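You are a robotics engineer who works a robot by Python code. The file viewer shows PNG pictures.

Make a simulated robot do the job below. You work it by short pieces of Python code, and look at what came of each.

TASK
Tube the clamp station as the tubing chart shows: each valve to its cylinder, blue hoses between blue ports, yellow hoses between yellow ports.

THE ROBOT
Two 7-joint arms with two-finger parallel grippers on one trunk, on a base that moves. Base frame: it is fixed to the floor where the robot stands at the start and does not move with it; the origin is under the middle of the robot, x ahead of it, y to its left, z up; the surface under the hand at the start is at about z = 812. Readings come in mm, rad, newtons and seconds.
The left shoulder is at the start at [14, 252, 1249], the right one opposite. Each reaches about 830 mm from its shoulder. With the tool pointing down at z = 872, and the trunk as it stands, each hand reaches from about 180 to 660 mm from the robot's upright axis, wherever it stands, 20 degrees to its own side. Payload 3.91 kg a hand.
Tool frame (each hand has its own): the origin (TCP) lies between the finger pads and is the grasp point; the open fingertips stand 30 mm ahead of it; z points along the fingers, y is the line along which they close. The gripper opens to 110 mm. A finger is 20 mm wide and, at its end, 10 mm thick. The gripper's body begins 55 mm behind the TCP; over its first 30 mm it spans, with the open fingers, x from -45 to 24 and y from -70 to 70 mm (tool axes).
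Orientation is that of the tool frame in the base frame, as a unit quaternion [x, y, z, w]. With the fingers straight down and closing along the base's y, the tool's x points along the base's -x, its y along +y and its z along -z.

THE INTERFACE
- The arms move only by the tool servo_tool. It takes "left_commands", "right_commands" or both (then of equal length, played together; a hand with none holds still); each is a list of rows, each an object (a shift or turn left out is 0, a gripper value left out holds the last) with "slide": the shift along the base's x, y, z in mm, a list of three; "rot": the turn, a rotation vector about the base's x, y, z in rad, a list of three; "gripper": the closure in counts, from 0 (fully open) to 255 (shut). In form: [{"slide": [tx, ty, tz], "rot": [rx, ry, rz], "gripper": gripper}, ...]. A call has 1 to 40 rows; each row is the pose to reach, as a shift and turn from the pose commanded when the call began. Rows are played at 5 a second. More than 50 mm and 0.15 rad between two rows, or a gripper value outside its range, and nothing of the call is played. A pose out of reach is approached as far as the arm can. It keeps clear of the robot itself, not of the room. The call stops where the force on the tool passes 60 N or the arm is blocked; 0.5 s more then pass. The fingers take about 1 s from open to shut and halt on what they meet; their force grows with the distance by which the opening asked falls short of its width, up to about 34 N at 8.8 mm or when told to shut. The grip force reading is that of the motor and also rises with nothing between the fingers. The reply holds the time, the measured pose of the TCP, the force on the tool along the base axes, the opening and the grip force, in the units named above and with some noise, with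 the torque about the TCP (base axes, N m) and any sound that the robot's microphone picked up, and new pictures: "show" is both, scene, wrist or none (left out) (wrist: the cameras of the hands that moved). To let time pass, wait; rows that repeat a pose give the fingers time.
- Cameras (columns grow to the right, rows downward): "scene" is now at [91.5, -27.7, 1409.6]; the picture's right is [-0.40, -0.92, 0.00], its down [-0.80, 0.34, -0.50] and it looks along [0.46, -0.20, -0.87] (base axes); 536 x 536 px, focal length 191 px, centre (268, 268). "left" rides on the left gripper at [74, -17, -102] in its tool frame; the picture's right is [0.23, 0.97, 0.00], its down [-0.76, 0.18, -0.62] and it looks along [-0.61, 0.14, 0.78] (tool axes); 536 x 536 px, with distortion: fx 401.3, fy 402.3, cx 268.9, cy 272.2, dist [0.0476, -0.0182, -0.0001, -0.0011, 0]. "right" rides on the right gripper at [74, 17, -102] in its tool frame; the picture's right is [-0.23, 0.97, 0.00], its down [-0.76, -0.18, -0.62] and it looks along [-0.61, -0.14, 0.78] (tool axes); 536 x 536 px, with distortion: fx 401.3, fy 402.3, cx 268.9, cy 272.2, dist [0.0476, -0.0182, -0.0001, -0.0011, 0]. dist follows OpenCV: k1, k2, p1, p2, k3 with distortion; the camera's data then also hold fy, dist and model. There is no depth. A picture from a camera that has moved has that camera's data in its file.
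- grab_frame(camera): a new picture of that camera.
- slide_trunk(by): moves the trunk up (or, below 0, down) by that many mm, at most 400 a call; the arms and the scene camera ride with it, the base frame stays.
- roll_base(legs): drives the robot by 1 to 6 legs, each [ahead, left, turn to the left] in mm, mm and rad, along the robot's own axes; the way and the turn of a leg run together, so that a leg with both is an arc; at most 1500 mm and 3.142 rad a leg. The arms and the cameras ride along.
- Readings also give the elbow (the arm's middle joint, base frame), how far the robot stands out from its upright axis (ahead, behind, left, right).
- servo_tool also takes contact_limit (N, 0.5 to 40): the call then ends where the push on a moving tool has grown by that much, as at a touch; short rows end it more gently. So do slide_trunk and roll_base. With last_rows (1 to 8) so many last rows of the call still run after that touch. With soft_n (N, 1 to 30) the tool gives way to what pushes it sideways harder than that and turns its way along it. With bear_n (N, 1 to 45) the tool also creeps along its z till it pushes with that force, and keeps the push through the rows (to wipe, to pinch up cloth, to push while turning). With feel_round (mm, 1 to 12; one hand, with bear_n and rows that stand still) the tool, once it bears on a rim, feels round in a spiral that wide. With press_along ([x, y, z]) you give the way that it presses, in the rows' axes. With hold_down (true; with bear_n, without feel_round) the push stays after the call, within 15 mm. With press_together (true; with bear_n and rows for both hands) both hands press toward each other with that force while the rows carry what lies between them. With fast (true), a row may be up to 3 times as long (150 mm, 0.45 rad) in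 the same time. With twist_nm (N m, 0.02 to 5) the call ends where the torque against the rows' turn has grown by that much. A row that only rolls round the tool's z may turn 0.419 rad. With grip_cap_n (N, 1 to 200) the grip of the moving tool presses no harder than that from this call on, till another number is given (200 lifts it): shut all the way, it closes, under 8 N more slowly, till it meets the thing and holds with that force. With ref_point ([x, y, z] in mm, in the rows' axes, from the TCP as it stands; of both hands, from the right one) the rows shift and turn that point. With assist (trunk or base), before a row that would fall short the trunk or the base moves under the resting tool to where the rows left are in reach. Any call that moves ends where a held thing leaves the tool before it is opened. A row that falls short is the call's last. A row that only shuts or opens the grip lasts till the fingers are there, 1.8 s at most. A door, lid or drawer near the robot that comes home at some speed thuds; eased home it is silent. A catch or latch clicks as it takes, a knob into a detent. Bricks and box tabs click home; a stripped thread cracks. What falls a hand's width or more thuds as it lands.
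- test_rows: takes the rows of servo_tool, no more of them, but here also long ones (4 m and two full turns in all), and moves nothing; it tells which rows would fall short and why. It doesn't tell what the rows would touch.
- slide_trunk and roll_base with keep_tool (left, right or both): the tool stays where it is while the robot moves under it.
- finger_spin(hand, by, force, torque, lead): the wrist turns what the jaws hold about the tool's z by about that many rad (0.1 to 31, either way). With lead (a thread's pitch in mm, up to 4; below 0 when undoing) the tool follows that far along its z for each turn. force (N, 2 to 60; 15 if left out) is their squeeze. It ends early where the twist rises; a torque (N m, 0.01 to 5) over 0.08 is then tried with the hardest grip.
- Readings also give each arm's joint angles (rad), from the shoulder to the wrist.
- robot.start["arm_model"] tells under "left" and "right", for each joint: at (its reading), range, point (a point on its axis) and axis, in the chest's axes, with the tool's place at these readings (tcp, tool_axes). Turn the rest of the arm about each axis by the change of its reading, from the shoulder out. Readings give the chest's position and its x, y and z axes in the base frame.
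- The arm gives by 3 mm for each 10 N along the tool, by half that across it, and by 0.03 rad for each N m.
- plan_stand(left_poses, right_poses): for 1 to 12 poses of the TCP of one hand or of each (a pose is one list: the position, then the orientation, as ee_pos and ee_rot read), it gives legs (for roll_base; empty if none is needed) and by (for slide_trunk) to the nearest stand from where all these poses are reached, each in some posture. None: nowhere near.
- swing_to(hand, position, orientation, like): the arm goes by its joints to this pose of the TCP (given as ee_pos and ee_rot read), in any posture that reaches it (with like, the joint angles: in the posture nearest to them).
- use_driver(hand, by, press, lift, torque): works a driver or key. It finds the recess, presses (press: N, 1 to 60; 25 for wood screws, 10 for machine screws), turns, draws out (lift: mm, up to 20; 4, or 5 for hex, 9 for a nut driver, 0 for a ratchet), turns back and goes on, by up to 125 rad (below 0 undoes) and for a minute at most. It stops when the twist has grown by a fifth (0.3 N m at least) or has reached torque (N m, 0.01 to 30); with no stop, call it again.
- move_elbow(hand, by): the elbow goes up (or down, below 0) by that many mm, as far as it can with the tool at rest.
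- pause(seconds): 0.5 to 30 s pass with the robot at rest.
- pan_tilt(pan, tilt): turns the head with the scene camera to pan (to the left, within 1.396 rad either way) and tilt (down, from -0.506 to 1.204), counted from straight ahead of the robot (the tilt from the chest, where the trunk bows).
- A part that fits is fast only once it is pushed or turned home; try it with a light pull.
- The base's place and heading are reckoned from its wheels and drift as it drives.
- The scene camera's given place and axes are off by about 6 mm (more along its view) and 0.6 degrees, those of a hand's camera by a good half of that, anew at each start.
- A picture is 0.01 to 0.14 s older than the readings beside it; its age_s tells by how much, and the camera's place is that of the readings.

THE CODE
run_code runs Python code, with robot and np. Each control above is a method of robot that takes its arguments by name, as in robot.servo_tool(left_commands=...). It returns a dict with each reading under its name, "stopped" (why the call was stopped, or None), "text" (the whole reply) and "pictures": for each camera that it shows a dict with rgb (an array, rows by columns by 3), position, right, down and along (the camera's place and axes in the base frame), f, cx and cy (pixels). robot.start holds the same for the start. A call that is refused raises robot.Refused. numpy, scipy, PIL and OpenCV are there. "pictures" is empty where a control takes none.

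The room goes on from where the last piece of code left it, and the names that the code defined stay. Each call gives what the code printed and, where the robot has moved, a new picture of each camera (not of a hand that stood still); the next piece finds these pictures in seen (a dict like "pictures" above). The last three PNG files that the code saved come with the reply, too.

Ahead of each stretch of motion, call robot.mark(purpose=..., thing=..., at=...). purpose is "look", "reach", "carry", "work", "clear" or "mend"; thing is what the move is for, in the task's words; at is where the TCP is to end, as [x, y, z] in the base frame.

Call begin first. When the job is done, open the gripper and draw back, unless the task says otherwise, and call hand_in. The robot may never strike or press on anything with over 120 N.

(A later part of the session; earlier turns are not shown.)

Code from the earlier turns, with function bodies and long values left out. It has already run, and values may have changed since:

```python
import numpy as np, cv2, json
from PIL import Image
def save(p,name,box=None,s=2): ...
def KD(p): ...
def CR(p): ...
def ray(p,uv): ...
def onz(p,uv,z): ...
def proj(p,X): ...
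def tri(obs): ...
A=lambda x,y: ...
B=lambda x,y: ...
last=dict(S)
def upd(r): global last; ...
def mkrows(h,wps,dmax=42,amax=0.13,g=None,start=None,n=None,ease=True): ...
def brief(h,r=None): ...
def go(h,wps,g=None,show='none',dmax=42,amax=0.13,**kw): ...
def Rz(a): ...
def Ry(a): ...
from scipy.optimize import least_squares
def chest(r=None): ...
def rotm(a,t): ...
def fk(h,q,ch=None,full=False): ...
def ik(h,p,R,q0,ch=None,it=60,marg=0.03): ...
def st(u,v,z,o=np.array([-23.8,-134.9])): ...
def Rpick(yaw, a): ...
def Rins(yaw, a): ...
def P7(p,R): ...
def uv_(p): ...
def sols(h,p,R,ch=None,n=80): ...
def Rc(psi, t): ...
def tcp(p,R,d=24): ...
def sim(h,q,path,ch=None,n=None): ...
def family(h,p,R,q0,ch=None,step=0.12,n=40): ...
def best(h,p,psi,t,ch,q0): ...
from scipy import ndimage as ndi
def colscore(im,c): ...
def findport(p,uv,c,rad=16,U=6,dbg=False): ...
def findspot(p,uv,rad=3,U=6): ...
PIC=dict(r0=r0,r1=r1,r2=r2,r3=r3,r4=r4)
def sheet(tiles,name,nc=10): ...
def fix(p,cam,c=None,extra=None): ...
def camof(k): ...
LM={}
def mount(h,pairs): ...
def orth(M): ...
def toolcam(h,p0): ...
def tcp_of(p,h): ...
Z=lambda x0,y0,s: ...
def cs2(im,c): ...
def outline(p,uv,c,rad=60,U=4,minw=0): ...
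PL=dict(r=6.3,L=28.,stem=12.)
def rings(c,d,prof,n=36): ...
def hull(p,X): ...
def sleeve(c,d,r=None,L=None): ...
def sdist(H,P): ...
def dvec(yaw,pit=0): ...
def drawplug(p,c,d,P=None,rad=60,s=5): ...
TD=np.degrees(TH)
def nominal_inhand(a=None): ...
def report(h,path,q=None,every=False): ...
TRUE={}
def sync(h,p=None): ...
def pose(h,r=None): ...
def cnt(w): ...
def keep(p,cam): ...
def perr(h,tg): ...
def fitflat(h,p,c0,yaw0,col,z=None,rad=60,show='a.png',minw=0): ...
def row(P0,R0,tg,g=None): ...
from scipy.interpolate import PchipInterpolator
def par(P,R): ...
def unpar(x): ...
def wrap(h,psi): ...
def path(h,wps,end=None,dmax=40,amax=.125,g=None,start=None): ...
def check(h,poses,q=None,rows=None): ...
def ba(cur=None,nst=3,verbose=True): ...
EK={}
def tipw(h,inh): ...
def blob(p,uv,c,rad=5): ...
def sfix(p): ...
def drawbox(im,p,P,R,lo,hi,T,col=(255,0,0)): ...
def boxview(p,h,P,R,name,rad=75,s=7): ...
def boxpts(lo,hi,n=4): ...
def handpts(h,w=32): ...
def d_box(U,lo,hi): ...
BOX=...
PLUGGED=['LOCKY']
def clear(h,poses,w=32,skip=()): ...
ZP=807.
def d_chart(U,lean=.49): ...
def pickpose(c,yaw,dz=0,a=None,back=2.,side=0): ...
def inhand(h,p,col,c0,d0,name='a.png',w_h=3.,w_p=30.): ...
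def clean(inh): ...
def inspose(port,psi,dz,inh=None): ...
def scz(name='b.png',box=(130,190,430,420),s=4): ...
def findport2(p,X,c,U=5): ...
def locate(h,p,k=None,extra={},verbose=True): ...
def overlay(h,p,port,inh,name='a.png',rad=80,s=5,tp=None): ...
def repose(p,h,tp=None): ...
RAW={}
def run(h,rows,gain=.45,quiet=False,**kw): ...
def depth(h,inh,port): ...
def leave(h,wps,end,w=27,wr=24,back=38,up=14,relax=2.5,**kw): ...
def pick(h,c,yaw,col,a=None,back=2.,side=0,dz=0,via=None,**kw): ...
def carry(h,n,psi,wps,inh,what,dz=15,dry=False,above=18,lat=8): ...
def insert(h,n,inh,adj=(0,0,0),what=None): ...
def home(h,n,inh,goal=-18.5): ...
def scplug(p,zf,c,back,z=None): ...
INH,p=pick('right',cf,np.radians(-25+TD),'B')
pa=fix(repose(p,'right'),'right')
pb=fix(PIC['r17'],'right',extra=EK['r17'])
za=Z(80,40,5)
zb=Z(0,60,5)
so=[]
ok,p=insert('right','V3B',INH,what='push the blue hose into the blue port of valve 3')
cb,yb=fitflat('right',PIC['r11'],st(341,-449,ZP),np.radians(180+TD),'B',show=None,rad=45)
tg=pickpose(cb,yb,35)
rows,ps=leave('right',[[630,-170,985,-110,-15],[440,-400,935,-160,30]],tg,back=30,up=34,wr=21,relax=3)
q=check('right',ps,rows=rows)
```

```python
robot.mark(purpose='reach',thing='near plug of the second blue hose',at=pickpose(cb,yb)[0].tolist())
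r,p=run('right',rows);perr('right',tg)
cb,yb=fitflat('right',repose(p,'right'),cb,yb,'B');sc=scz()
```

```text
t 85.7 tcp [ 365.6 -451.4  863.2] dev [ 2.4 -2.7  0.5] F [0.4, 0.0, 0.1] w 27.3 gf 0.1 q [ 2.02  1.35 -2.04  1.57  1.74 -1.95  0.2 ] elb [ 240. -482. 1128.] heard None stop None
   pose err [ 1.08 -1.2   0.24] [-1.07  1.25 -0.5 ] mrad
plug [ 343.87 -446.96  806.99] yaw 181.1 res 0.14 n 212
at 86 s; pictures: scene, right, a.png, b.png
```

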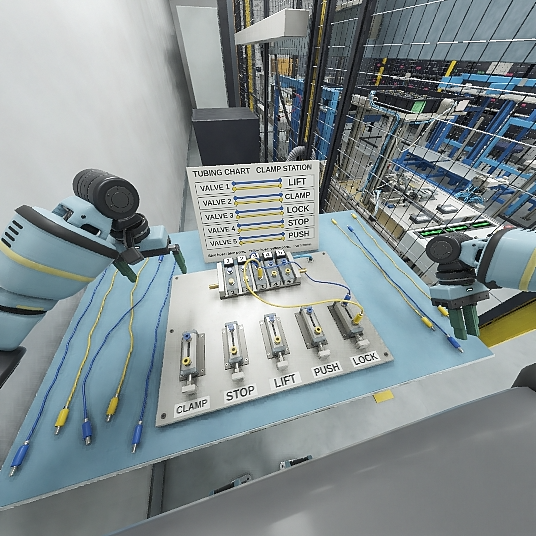

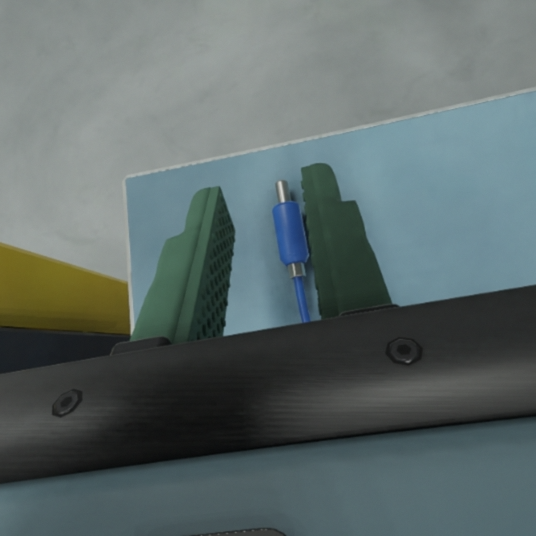

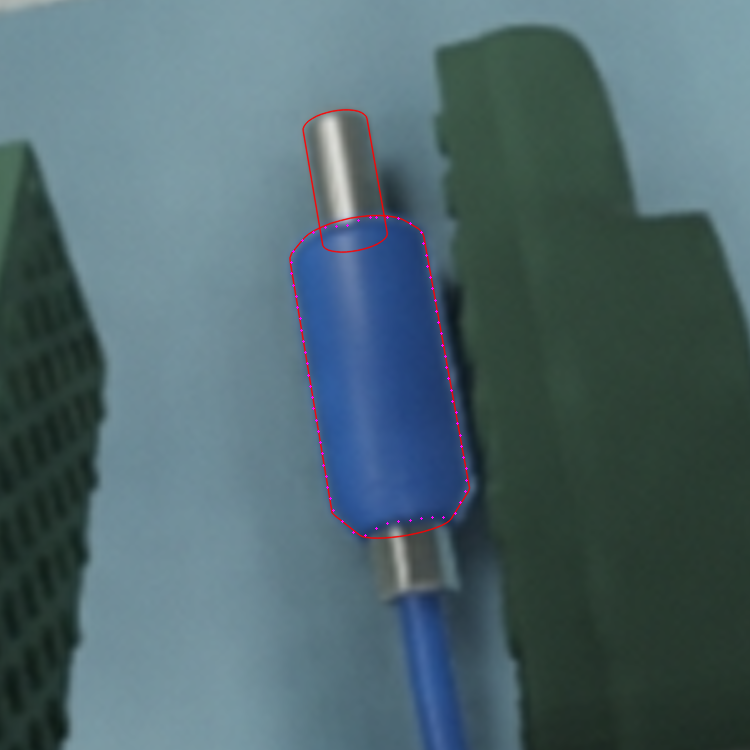

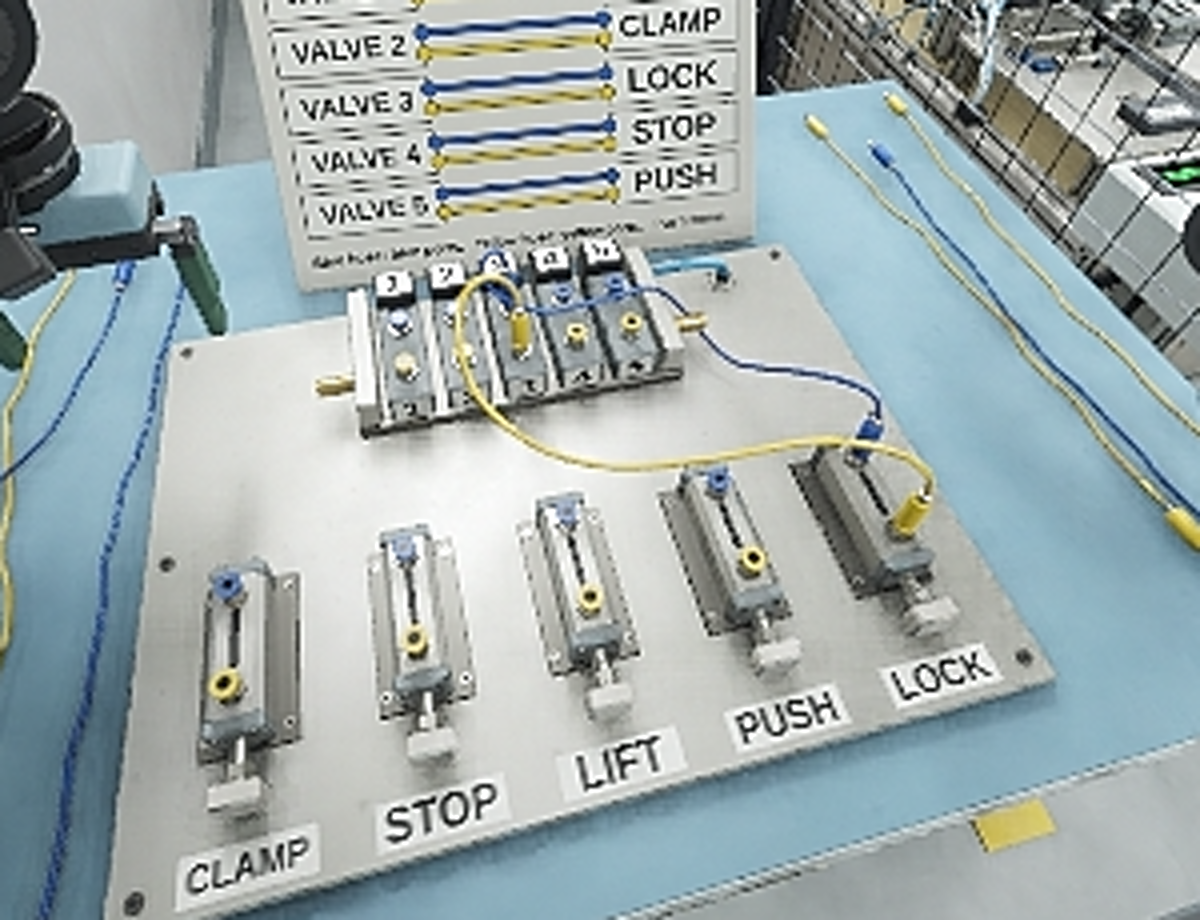

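```python
from scipy.spatial import cKDTree
zs=Z(130,190,4)
def hose3d(p,pts,n0,n1,L=458,lg=75,N=36,z0=910):
    pf=sfix(p);U=np.array([zs(*q) for q in pts]);s=np.r_[0,np.cumsum(np.linalg.norm(np.diff(U,axis=0),axis=1))]
    Uf=PchipInterpolator(s,U)(np.linspace(0,s[-1],600));T=cKDTree(Uf);tn=np.gradient(Uf,axis=0);tn/=np.linalg.norm(tn,axis=1)[:,None]
    a=LM[n0]+[0,0,34];b=LM[n1]+[0,0,34];ds=L/N
    X0=np.array([onz(pf,Uf[int(i/N*599)],z0+30*np.sin(np.pi*min(1,min(i,N-i)/10.))) for i in range(1,N)])
    def full(x): return np.vstack([a-[0,0,ds],a,x.reshape(-1,3),b,b-[0,0,ds]])
    def res(x):
        X=full(x);u=proj(pf,X[2:-2]);i=T.query(u)[1];d=u-Uf[i]
        return np.r_[(np.linalg.norm(np.diff(X[1:-1],axis=0),axis=1)-ds)*3,(d[:,0]*tn[i,1]-d[:,1]*tn[i,0])*1.0,(np.diff(X,2,axis=0)/ds**1.5*25).ravel(),25*np.sqrt(2*ds/lg**3*np.clip(X[2:-2,2]-700,1,None)),np.clip(816-X[2:-2,2],0,None)]
    f=least_squares(res,X0.ravel(),max_nfev=60);X=full(f.x)[1:-1];return X
Y1=[(925,495),(932,480),(925,462),(900,450),(860,442),(820,441),(770,448),(720,458),(670,466),(620,467),(570,457),(525,435),(490,405),(465,365),(458,325),(462,297),(478,281),(497,279),(512,290),(520,310)]
for lg in (60,100):
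    X=hose3d(sc,Y1,'LOCKY','V3Y',lg=lg);print([uv_(x).round(0).astype(int).tolist() for x in X[::2]])
pf=fix(PIC['r18'],'right');im=np.ascontiguousarray(pf['rgb']).copy()
for u in proj(pf,X): cv2.circle(im,(int(u[0]),int(u[1])),2,(255,0,0),-1)
save(im,'a.png',None,1.5)
```

```text
[[437, -200, 898], [454, -194, 914], [473, -178, 909], [486, -160, 896], [497, -143, 880], [506, -125, 865], [514, -105, 850], [522, -85, 838], [531, -63, 829], [542, -40, 824], [555, -18, 824], [569, 2, 829], [585, 20, 839], [600, 33, 854], [616, 41, 873], [630, 43, 894], [640, 33, 915], [638, 10, 921], [629, -2, 902]]
[[437, -200, 898], [440, -194, 922], [445, -178, 941], [451, -156, 951], [456, -131, 954], [460, -106, 953], [463, -81, 949], [466, -56, 945], [472, -31, 943], [481, -7, 942], [495, 14, 945], [513, 31, 950], [534, 43, 956], [559, 47, 961], [584, 44, 964], [606, 33, 960], [621, 17, 947], [628, 4, 926], [629, -2, 902]]
at 86 s; pictures: a.png
```

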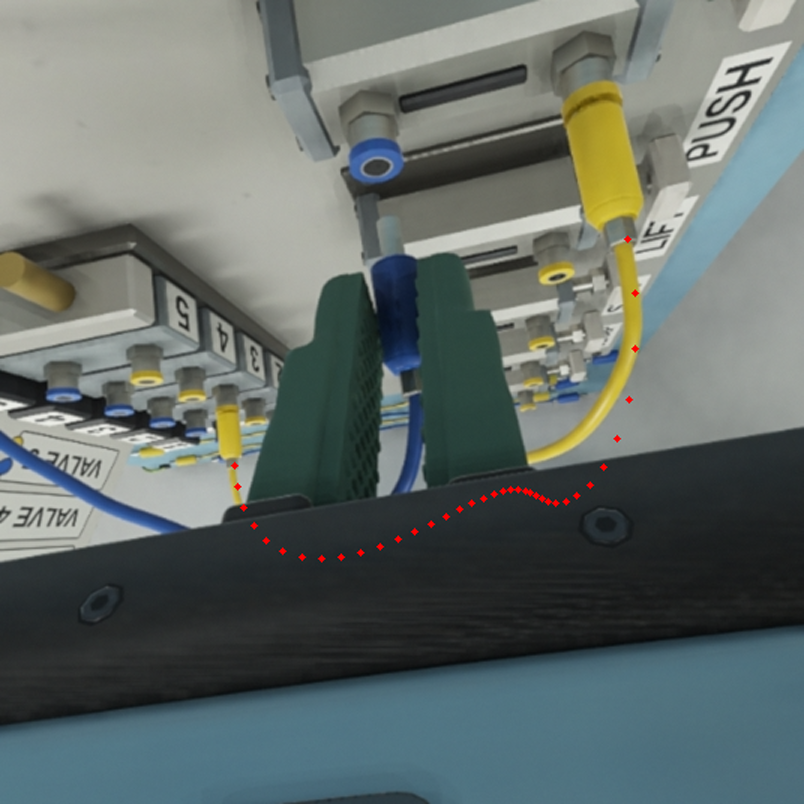

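```python
INH,p=pick('right',cb,yb,'B')
assert 10.5<last['right_grip_width']<12.5
Image.open('a.png').save('c.png')
def carry(h,n,psi,wps,inh,what,dz=15,dry=False,above=18,lat=8,last_=None):
    tg=inspose(LM[n],psi,dz,inh);x=par(*tg);a=np.radians(psi)
    rows,ps=path(h,wps+([x+np.r_[w,0,0] for w in last_] if last_ else [x+[lat*np.cos(a),lat*np.sin(a),above,0,0]]),end=tg)
    q=check(h,ps,rows=rows);clear(h,ps[1:]+[inspose(LM[n],psi,-11,inh)],13,skip=(n,))
    if dry: return
    robot.mark(purpose='carry',thing=what,at=inspose(LM[n],psi,-11.3,inh)[0].tolist())
    r,p=run(h,rows);k=keep(p,h)
    locate(h,p,k,verbose=False)
    TRUE[h],D=locate(h,repose(p,h))
    overlay(h,p,LM[n],inh);return p
x=par(*pose('right'))
W=[x+[8,8,55,3,-6],[430,-310,985,220,5],[520,-115,1025,262,-35]]
carry('right','PUSHB',-92,W,INH,'',last_=[(36,0,45),(26,0,8)],dry=True)
```

```text
t 87.5 tcp [ 364.  -447.9  828.8] dev [ 1.4 -1.6  1.2] F [1.6, -0.4, 0.3] w 11.2 gf 33.8 q [ 1.93  1.31 -2.05  1.53  1.74 -1.86  0.18] elb [ 248. -475. 1116.] heard None stop None
   corner z 801.2
inhand [-4.22  0.77 27.93] [ 0.64 -0.09  0.76] dx [ 0.13 -0.01 -0.    0.77 -0.1 ] res 0.60 n 183
check n 22 q [ 1.97  1.22 -1.74  2.13  1.95 -0.86 -0.85] elb widest [ 193. -492. 1145.] minz 1124 marg j6 0.02 err 0.0 wrist umax 522 dq 0.16 every row is in reach
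clear {'fing-cyl1': 17, 'body-LOCKB': 28, 'fing-PUSHY': 28, 'body-LOCKY': 29, 'cam-LOCKB': 32, 'cam-LOCKY': 32}
at 88 s; pictures: scene, right, a.png, c.png
```

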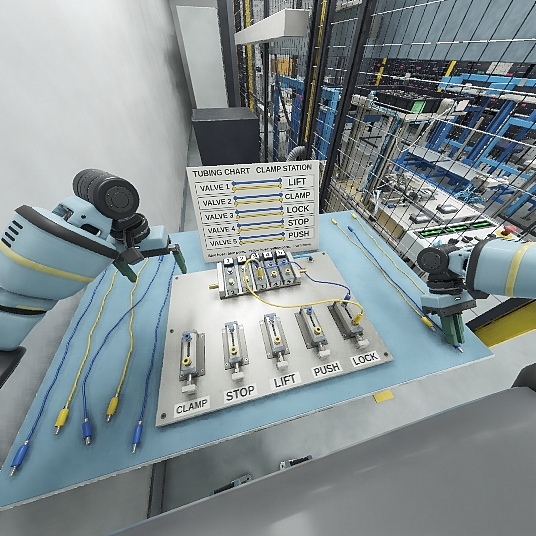

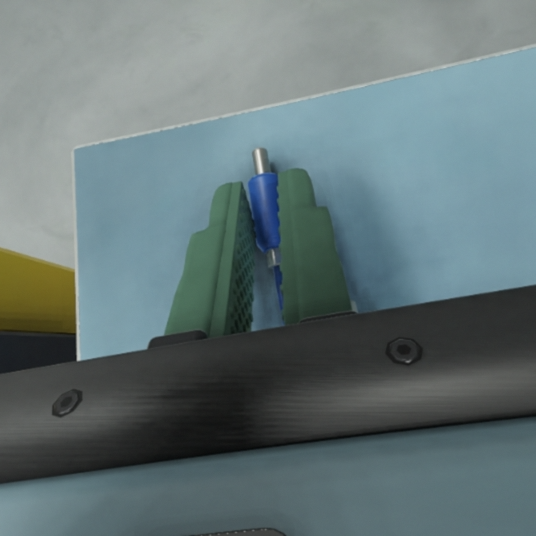

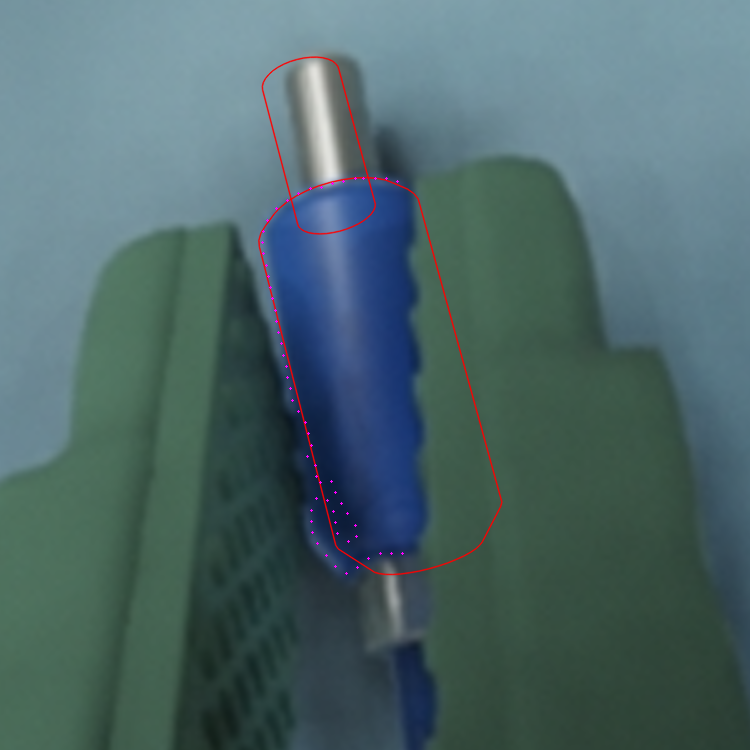

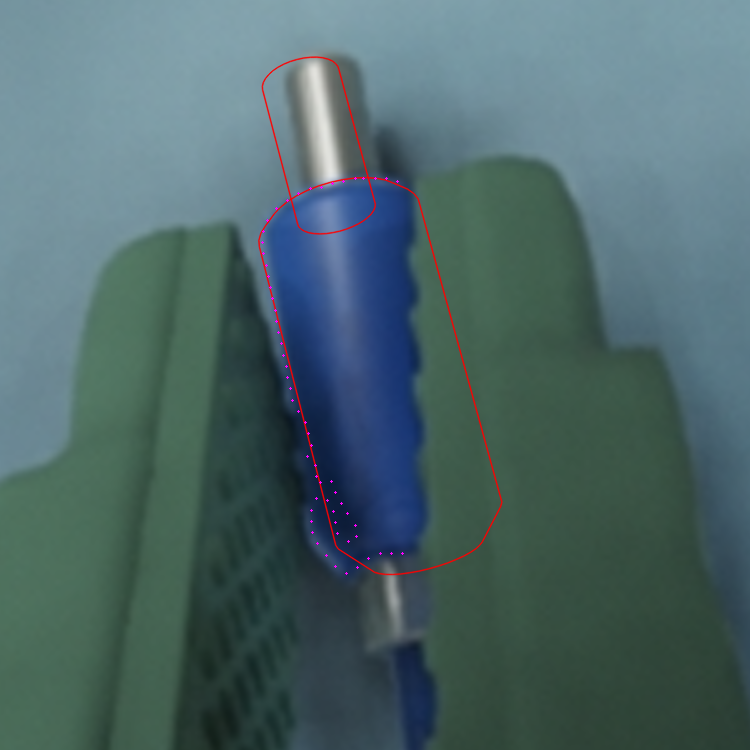

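```python
def inhand(h,p,col,c0,d0,name='c.png',w_h=6.,w_p=30.):
    pf=fix(toolcam(h,p),h);c0=np.array([c0[0],0,c0[2]]);d0=np.array([d0[0],0,d0[2]]);d0/=np.linalg.norm(d0);n0=np.cross([0,1,0],d0)
    P=outline(pf,proj(pf,c0+d0*8),col,60)
    a=proj(pf,c0);e=proj(pf,c0+10*d0)-a;P=P[((P-a)@e)/(e@e)*10>8]   # the sleeve's front only
    f=least_squares(lambda y:sdist(hull(pf,sleeve(c0+(y[0]-1)*10*d0,d0)),P),np.ones(1),loss='soft_l1',f_scale=.5,diff_step=3e-3);c=c0+(f.x[0]-1)*10*d0
    print('inhand',c,d0.round(3),'dx %.1f res %.2f n %d'%((f.x[0]-1)*10,np.median(abs(f.fun)),len(P)))
    if name: Image.fromarray(drawplug(pf,c,d0,P,rad=65,s=4)).save(name)
    return c,d0
INH=inhand('right',p,'B',*INH)
p=carry('right','PUSHB',-92,W,INH,'blue hose to the blue port of PUSH',last_=[(36,0,45),(26,0,8)]);sc=scz()
```

```text
inhand [-4.27  0.   27.87] [0.64 0.   0.77] dx -0.1 res 0.12 n 56
check n 22 q [ 1.97  1.22 -1.74  2.13  1.95 -0.86 -0.85] elb widest [ 193. -492. 1145.] minz 1124 marg j6 0.02 err 0.0 wrist umax 522 dq 0.16 every row is in reach
clear {'fing-cyl1': 17, 'body-LOCKB': 28, 'fing-PUSHY': 28, 'body-LOCKY': 29, 'cam-LOCKB': 32, 'cam-LOCKY': 32}
t 92.5 tcp [ 490.  -122.3  922.6] dev [-1.3 -0.4  0.2] F [0.8, 0.6, 0.0] w 11.2 gf 33.9 q [ 2.05  1.23 -1.81  2.14  1.97 -0.85 -0.87] elb [ 284. -463. 1131.] heard None stop None
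seen {'LIFTY': 0.2, 'PUSHY': 0.0, 'PUSHB': 0.1, 'V2Y': 0.3, 'V4Y': 0.1} shift [-1.07  0.57  1.06]
tip-port [-1.65  0.39 16.13] axis [ 0. -0. -1.]
at 93 s; pictures: scene, right, c.png, a.png, b.png
```

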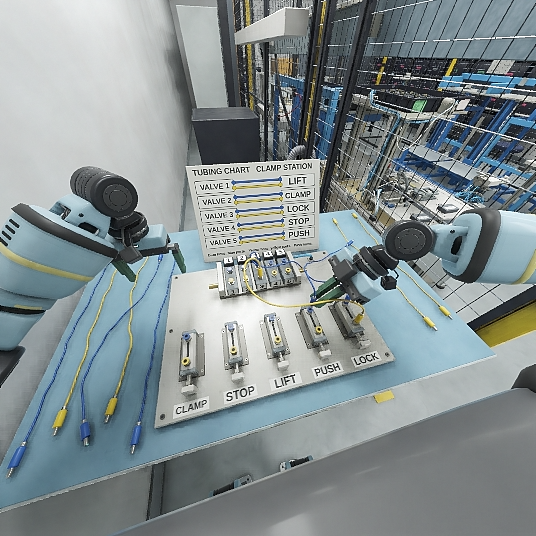

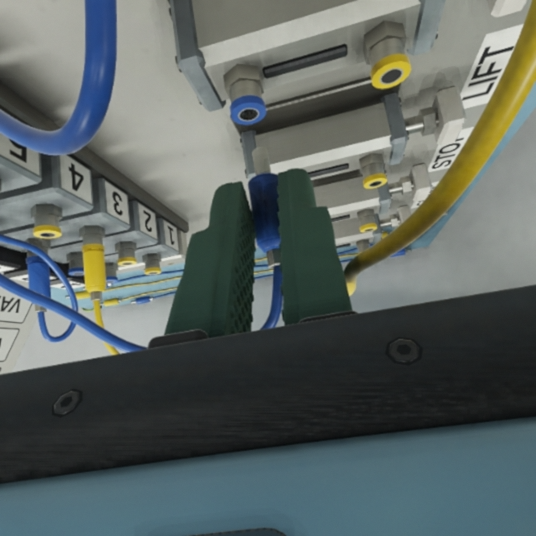

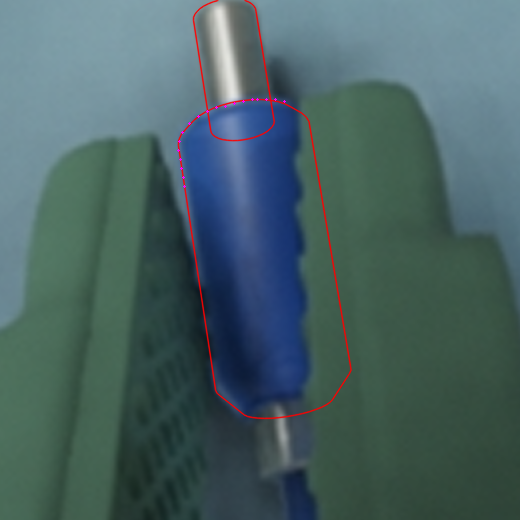

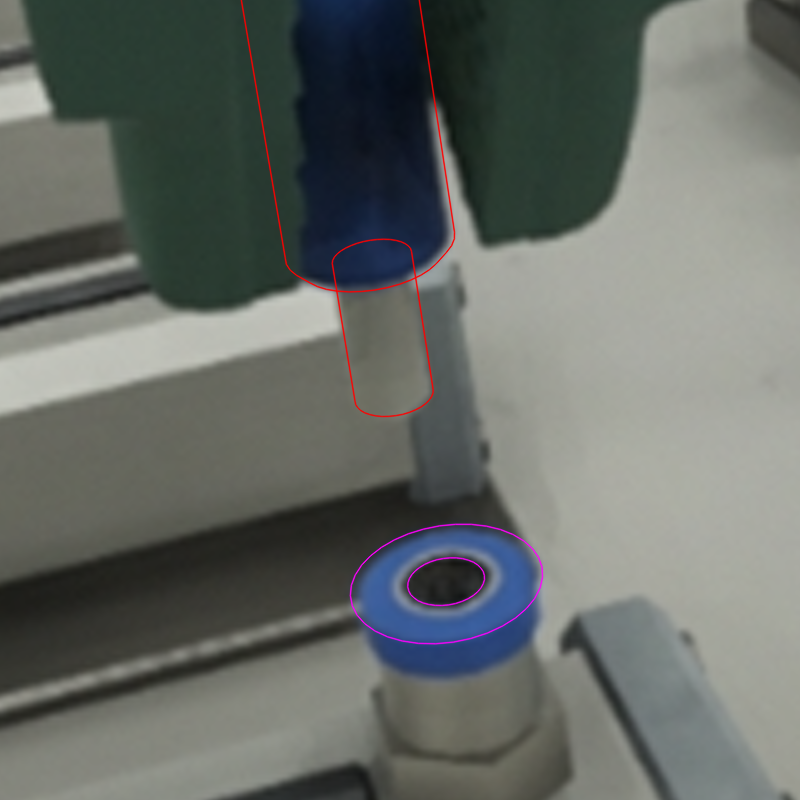

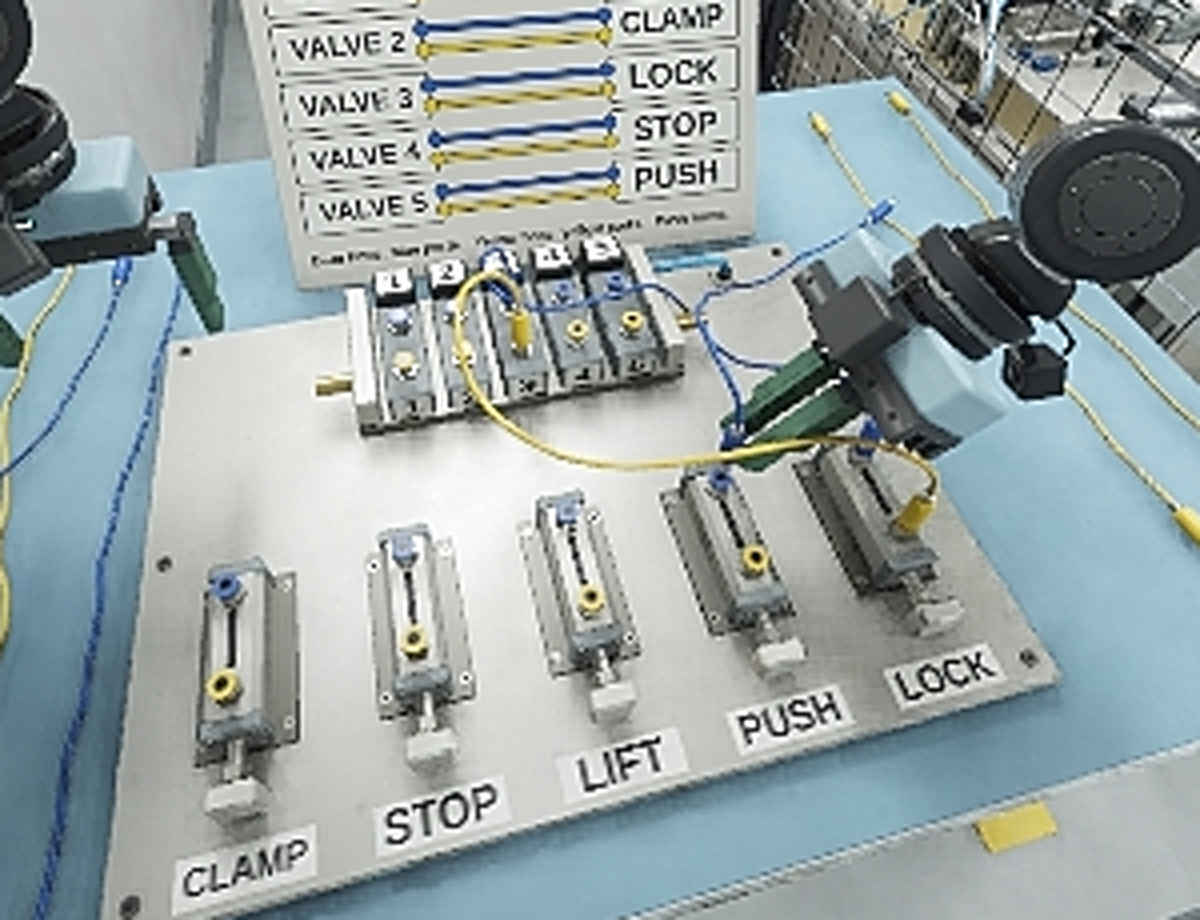

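```python
def home(h,n,inh,goal=-19.5):
    port=LM[n];z0=(tipw(h,inh)-port)[2]
    rows=[{'slide':[0,0,z]} for z in np.linspace(0,goal-z0,5)[1:]]
    r,p=run(h,rows,contact_limit=28,gain=0);d=depth(h,inh,port);print('   depth',d)
    if 'snap' not in str(r.get('heard')): print('NO SNAP');return False,p
    z0=(tipw(h,inh)-port)[2];up=-8.0-z0
    r,p=run(h,[{'slide':[0,0,up*.6]},{'slide':[0,0,up]}],gain=0);print('   depth',depth(h,inh,port))
    ok=r[h+'_force'][2]<-3.5
    if ok: PLUGGED.append(n)
    else: print('PULL?')
    return ok,p
ok,p=insert('right','PUSHB',INH,what='push the blue hose into the blue port of PUSH')
overlay('right',p,LM['PUSHB'],INH,tp=RAW['right']);sc=scz('b.png',(290,200,400,310),9)
```

```text
t 94.4 tcp [ 491.9 -123.1  906.9] dev [ 0.4 -1.5  6. ] F [-1.2, 0.4, -1.0] w 11.2 gf 34.3 q [ 2.01  1.22 -1.82  2.11  1.96 -0.83 -0.89] elb [ 283. -463. 1127.] heard None stop stopped in row 6 (right hand): the force on the tool changed by as much as was asked; the commanded pose now lies on the row's line, as far along as the tool got
   depth [ 0.27 -1.5  -0.57]
NOT IN
tip-port [ 0.27 -1.5  -0.57] axis [-0. -0. -1.]
at 94 s; pictures: scene, right, a.png, b.png
```

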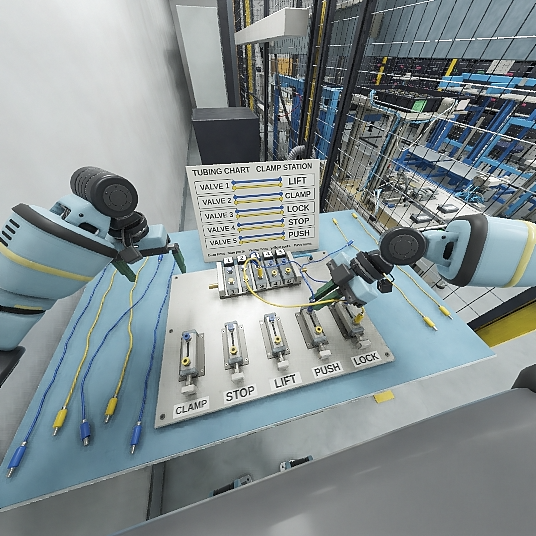

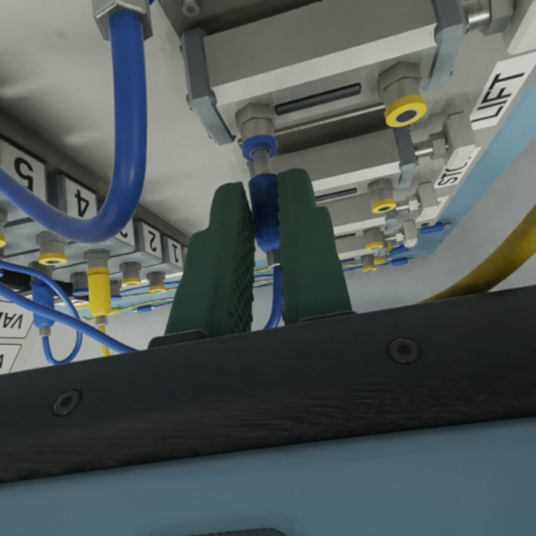

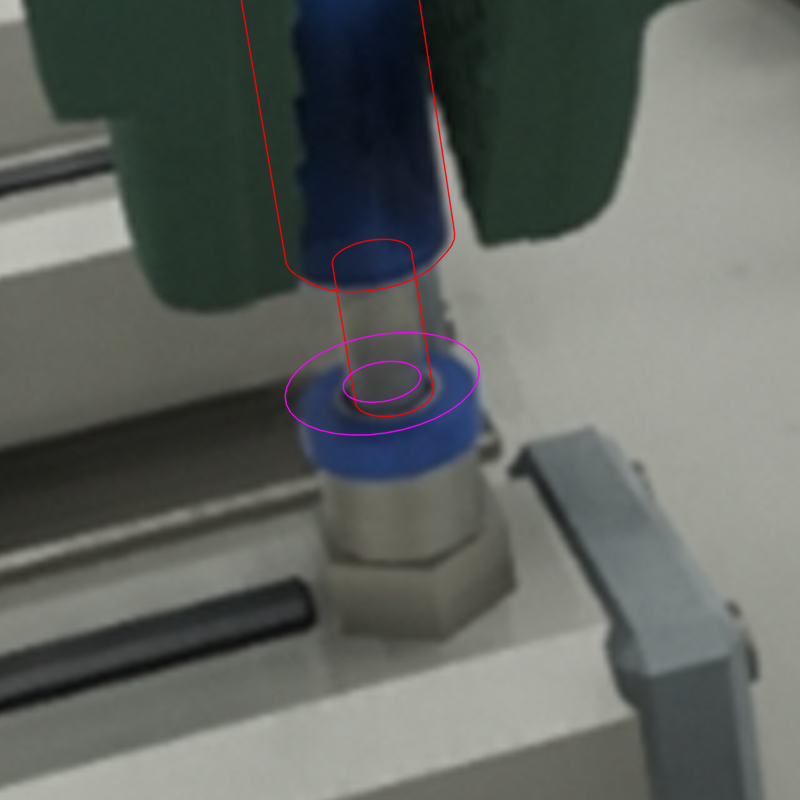

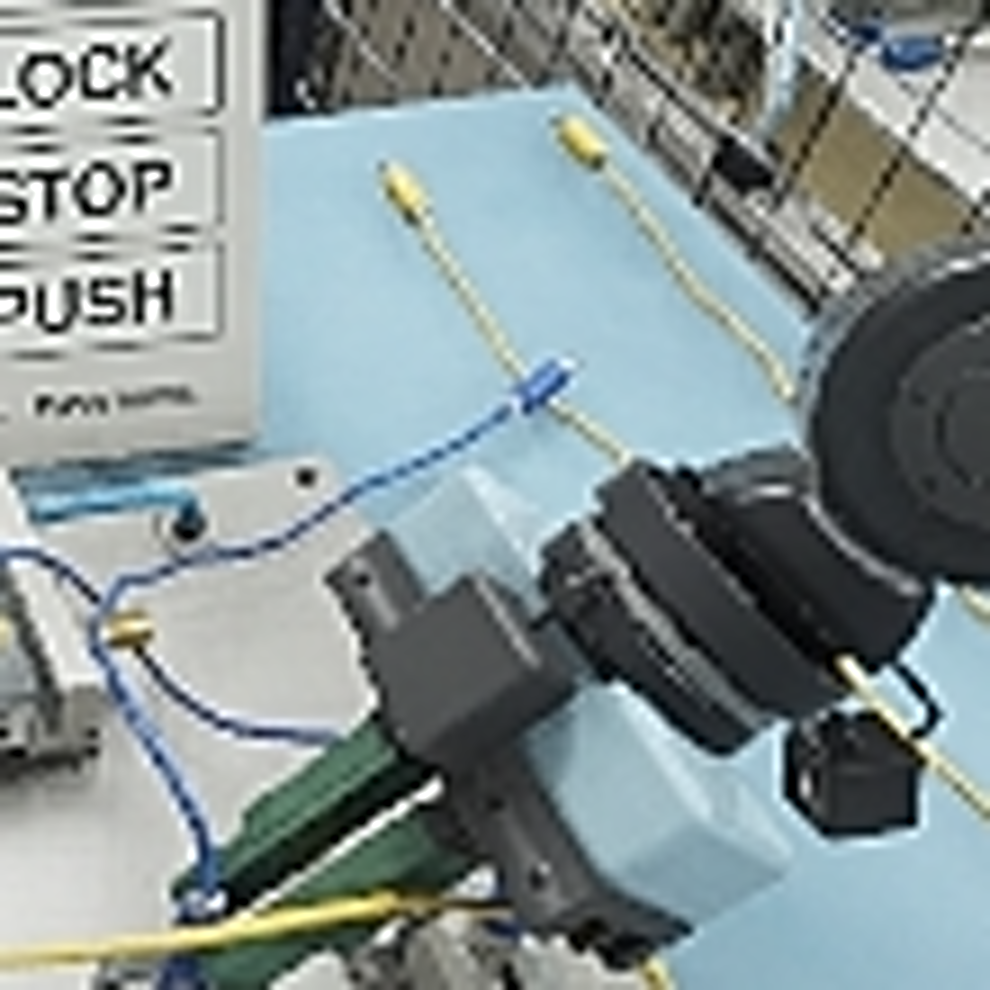

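```python
tp,D=locate('right',p);TRUE['right']=tp;print(tipw('right',INH)-LM['PUSHB'])
r,p=run('right',[{'slide':[0,0,0]}]*2,bear_n=16,feel_round=2.5,press_along=[0,0,-1],gain=0)
print(depth('right',INH,LM['PUSHB']))
tp,D=locate('right',p);print(tp[0]+tp[1].apply(INH[0]+INH[1]*(PL['L']/2+PL['stem']))-LM['PUSHB'])
overlay('right',p,LM['PUSHB'],INH,tp=tp)
```

```text
seen {'LIFTY': 0.3, 'PUSHY': 0.3, 'PUSHB': 0.4, 'V4Y': 0.1} shift [0.04 0.21 0.77]
[ 0.32 -1.3   0.2 ]
t 98.2 tcp [ 492.4 -124.6  895.3] dev [  0.1  -1.8 -12.4] F [-2.3, 0.8, -0.5] w 11.2 gf 33.5 q [ 1.94  1.23 -1.79  2.08  2.03 -0.78 -1.01] elb [ 275. -468. 1115.] heard snap stop stopped in row 2 (right hand): it sank and bears again, or is held from two sides; the commanded pose is now the measured one
   ['the right tool went since the first touch: [-0.6, -2.1, -9.8]']
[  1.01  -0.5  -10.79]
seen {'PUSHY': 0.0} shift [-0.86 -0.11 -0.31]
[  0.13  -0.61 -11.1 ]
tip-port [  0.13  -0.61 -11.1 ] axis [ 0.01  0.06 -1.  ]
at 98 s; pictures: scene, right, a.png
```

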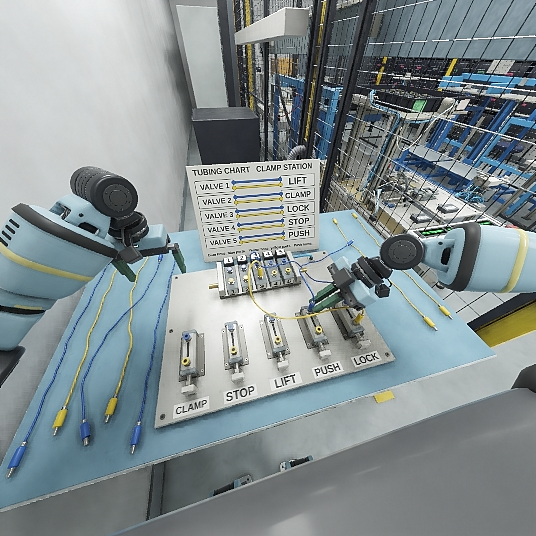

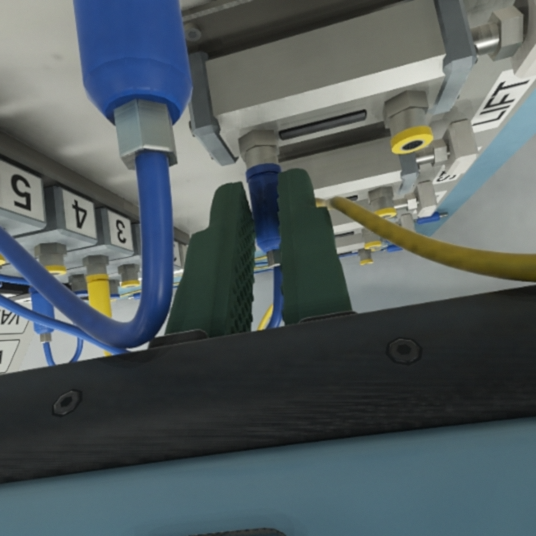

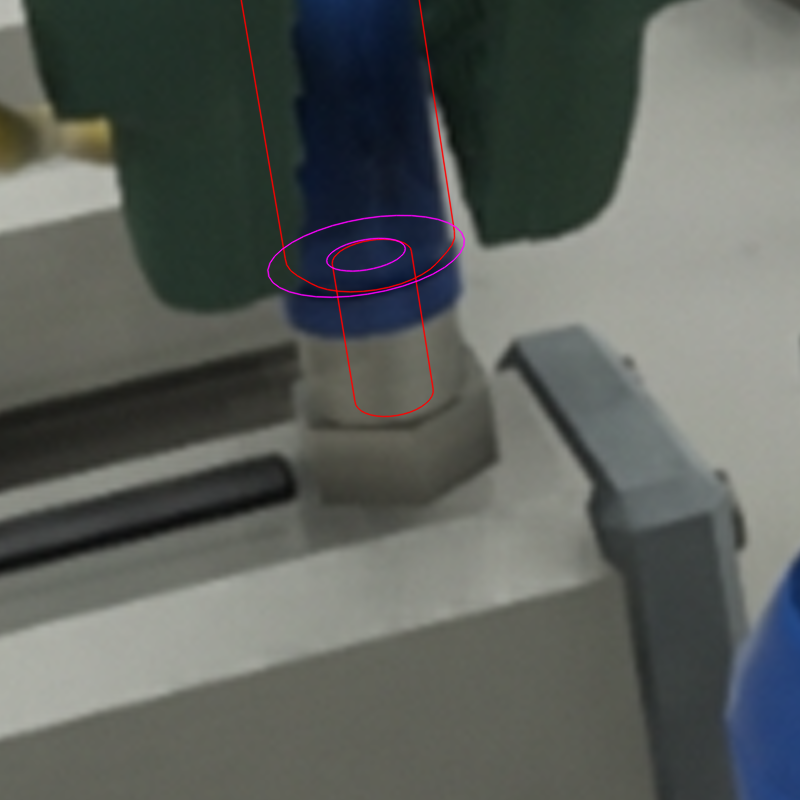

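```python
r,p=run('right',[{'slide':[0,0,2]},{'slide':[0,0,3.5]}],gain=0)
assert r['right_force'][2]<-3.5
PLUGGED.append('PUSHB')
cf,yf=scplug(sc,Z(290,200,9),(543,385),(440,450))
tg=pickpose(cf,yf,65)
rows,ps=leave('right',[[520,-200,1005,-85,-22],[660,-310,960,-65,25]],tg,back=26,up=40,wr=22,relax=3)
check('right',ps,rows=rows);clear('right',ps,24,skip=('PUSHB',));clear('right',[pickpose(cf,yf)],27)
robot.mark(purpose='reach',thing='far plug of the second blue hose',at=pickpose(cf,yf)[0].tolist())
r,p=run('right',rows);perr('right',tg)
pA=repose(p,'right');cf,yf=fitflat('right',pA,cf,yf,'B');sc=scz()
```

```text
t 98.7 tcp [ 492.5 -125.9  894. ] dev [-0.1 -1.3 -4.8] F [-2.5, 2.4, -8.1] w 11.2 gf 34.1 q [ 1.94  1.23 -1.79  2.09  2.02 -0.79 -1.  ] elb [ 278. -464. 1116.] heard None stop None
scene plug [ 753.3  -387.53  807.  ] yaw -68
check n 18 q [ 2.05  0.64 -2.03  1.16  0.89 -1.38 -1.2 ] elb widest [ 248. -478. 1142.] minz 1123 marg j6 0.36 err 0.1 wrist umax 692 dq 0.16 every row is in reach
clear {'fing-PUSHY': 34, 'fing-cyl1': 35, 'body-LOCKB': 37, 'body-LOCKY': 37, 'fing-LOCKB': 40, 'body-chart': 43}
clear {'body-chart': 21, 'motor-table': 27, 'motor-plate': 31, 'motor-chart': 42, 'body-table': 44, 'wrist-chart': 47}
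t 103.2 tcp [ 743.7 -371.8  893.3] dev [-2.9 -1.   0.7] F [-0.4, -0.4, -0.9] w 27.3 gf 0.1 q [ 2.04  0.65 -2.01  1.16  0.87 -1.38 -1.22] elb [ 423. -342. 1129.] heard None stop None
   pose err [-1.31 -0.46  0.31] [-0.03  0.48  3.95] mrad
plug [ 750.22 -378.42  807.  ] yaw -65.4 res 0.61 n 192
at 103 s; pictures: scene, right, a.png, b.png
```

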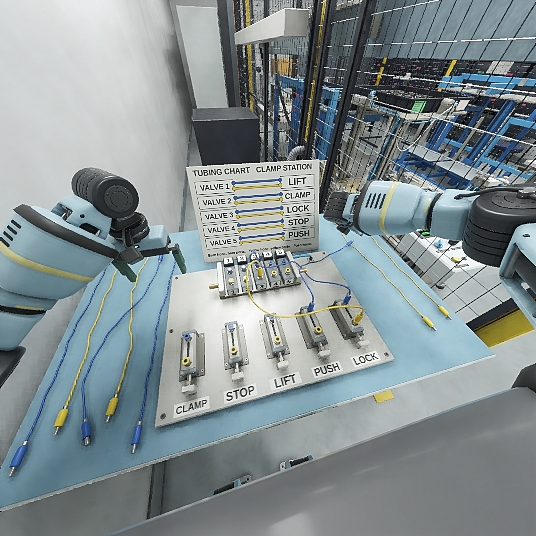

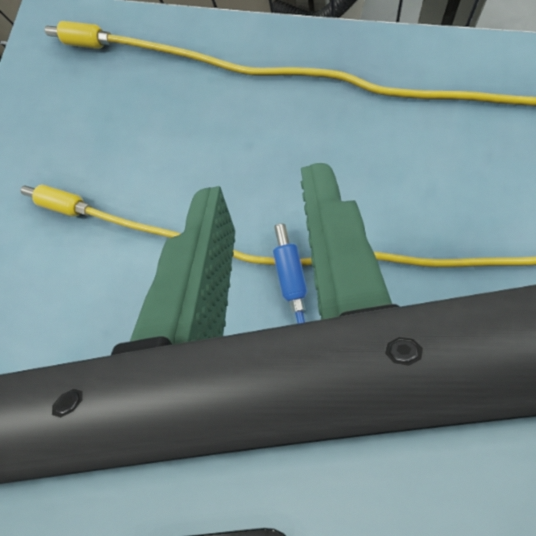

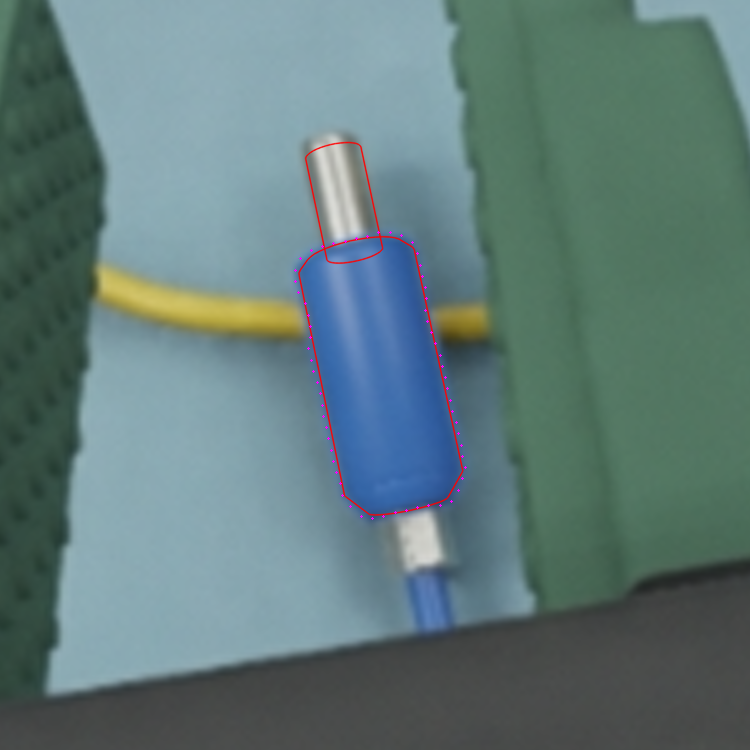

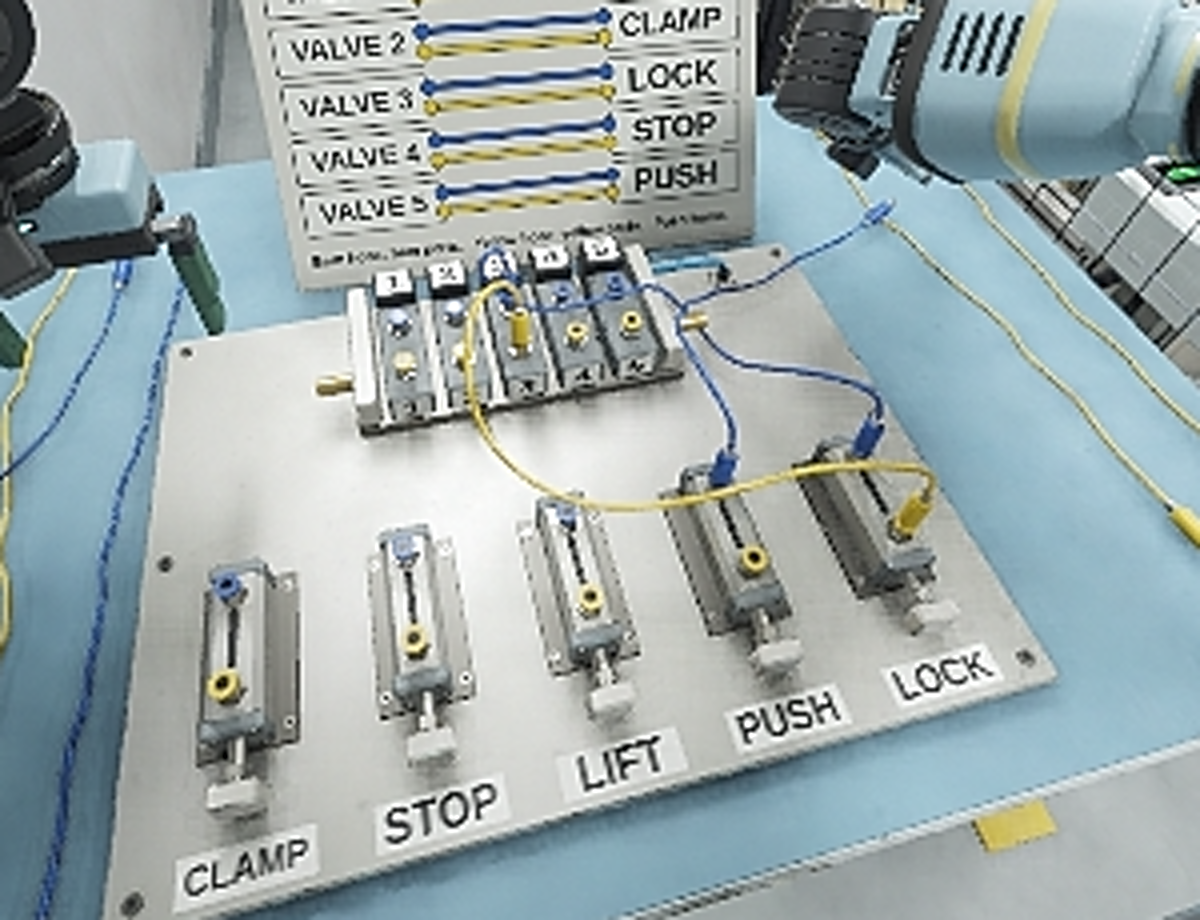

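```python
pf=fix(pA,'right');hx=onz(pf,(288.5,261.5),803);cf2,yf2=fitflat('right',pA,cf+[0,0,3],yf,'B',show=None)
print('hose crossing ahead of the middle by',(hx-cf2)@dvec(yf2))
cg=np.r_[cf2[:2],ZP]
tg=pickpose(cg,yf2,0.8,back=3.5);x=par(*tg)
rows,ps=path('right',[x+[0,0,12,0,0]],end=tg,dmax=18,amax=.07);clear('right',ps,27)
r,p=run('right',rows)
pB=repose(p,'right');save(p,'b.png',(200,110,350,310),5)
def edges(p,c,d,col,r=6.5):
    """sub-pixel side edges of sleeve and stem, by the steepest change across them"""
    im=p['rgb'].astype(np.float32);out=[]
    v=c-p['position'];n=np.cross(d,v);n/=np.linalg.norm(n)
    for s in np.arange(-10,11.5,1.):
        for sg in(1,-1):
            u0=proj(p,c+s*d+sg*r*n);dn=proj(p,c+s*d+sg*(r+1)*n)-u0;dn/=np.linalg.norm(dn)
            t=np.arange(-3.5,3.51,.1);U=u0+np.outer(t,dn);pr=np.stack([ndi.map_coordinates(im[...,k],[U[:,1],U[:,0]],order=3) for k in range(3)],1)
            sc_=ndi.gaussian_filter1d(cs2(pr[None],col)[0],3);hi,lo=sc_[:8].mean(),sc_[-8:].mean()
            if hi-lo<20: continue
            g=-np.gradient(sc_);w=np.clip(g-.4*g.max(),0,None);out.append((s,sg,u0+dn*(w@t)/w.sum()))
    return out
def taper(p,c,d,col,label=''):
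    E=edges(p,c,d,col);S_=sorted({e[0] for e in E});W=[]
    for s in S_:
        q=[e[2] for e in E if e[0]==s]
        if len(q)==2:
            a,b=ray(p,q[0])[1],ray(p,q[1])[1];W.append((s,np.linalg.norm(np.cross(d,c+s*d-p['position']))*np.sin(np.arccos(a@b)/2)*np.linalg.norm(c+s*d-p['position'])/np.linalg.norm(np.cross(d,c+s*d-p['position']))))
    W=np.array(W);k=np.polyfit(W[:,0],W[:,1],1);D=np.linalg.norm(c-p['position'])
    print(label,'n',len(W),'r %.2f'%k[1],'slope -> extra pitch %.1f deg'%np.degrees(k[0]/k[1]*D),'sd %.3f'%np.std(W[:,1]-np.polyval(k,W[:,0])))
c3,y3=fitflat('right',pB,cf2,yf2,'B',show=None)
taper(fix(pB,'right'),c3,dvec(y3),'B','now');taper(fix(pA,'right'),cf2,dvec(yf2),'B','before')
for k,c0,y0,col in [('r12',st(343,-350,ZP),178.5,'B'),('r12',st(378,-314.7,ZP),182,'Y'),('r16',st(836,-361.8,ZP),-1,'B'),('r16',st(831.5,-305.8,ZP),-12,'Y')]:
    c_,y_=fitflat('right',PIC[k],c0,np.radians(y0+TD),col,show=None);taper(fix(PIC[k],'right'),c_,dvec(y_),col,k+col)
```

```text
plug [ 749.74 -377.95  810.01] yaw -65.1 res 0.41 n 192
hose crossing ahead of the middle by 7.175586851533262
clear {'body-chart': 21, 'motor-plate': 23, 'motor-table': 28, 'motor-chart': 43, 'body-plate': 43, 'body-table': 45}
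t 104.5 tcp [ 743.8 -361.9  828.6] dev [ 2.1 -2.5  0.1] F [-0.1, -0.3, 0.0] w 27.3 gf 0.0 q [ 1.95  0.6  -2.06  1.11  0.83 -1.28 -1.14] elb [ 429. -328. 1094.] heard None stop None
plug [ 750.47 -379.63  810.02] yaw -64.7 res 0.67 n 275
now n 22 r 6.47 slope -> extra pitch 1.7 deg sd 0.055
before n 22 r 6.36 slope -> extra pitch 14.3 deg sd 0.060
plug [ 343.14 -349.76  807.  ] yaw 178.5 res 0.16 n 250
r12B n 22 r 6.33 slope -> extra pitch -8.4 deg sd 0.025
plug [ 377.62 -314.78  807.  ] yaw 182.2 res 0.18 n 263
r12Y n 22 r 6.34 slope -> extra pitch -4.3 deg sd 0.014
plug [ 836.03 -361.57  807.  ] yaw -1.0 res 0.42 n 190
r16B n 22 r 6.25 slope -> extra pitch -5.1 deg sd 0.021
plug [ 831.53 -305.79  807.  ] yaw -11.9 res 0.12 n 185
r16Y n 22 r 6.23 slope -> extra pitch -6.3 deg sd 0.019
at 104 s; pictures: scene, right, b.png
```

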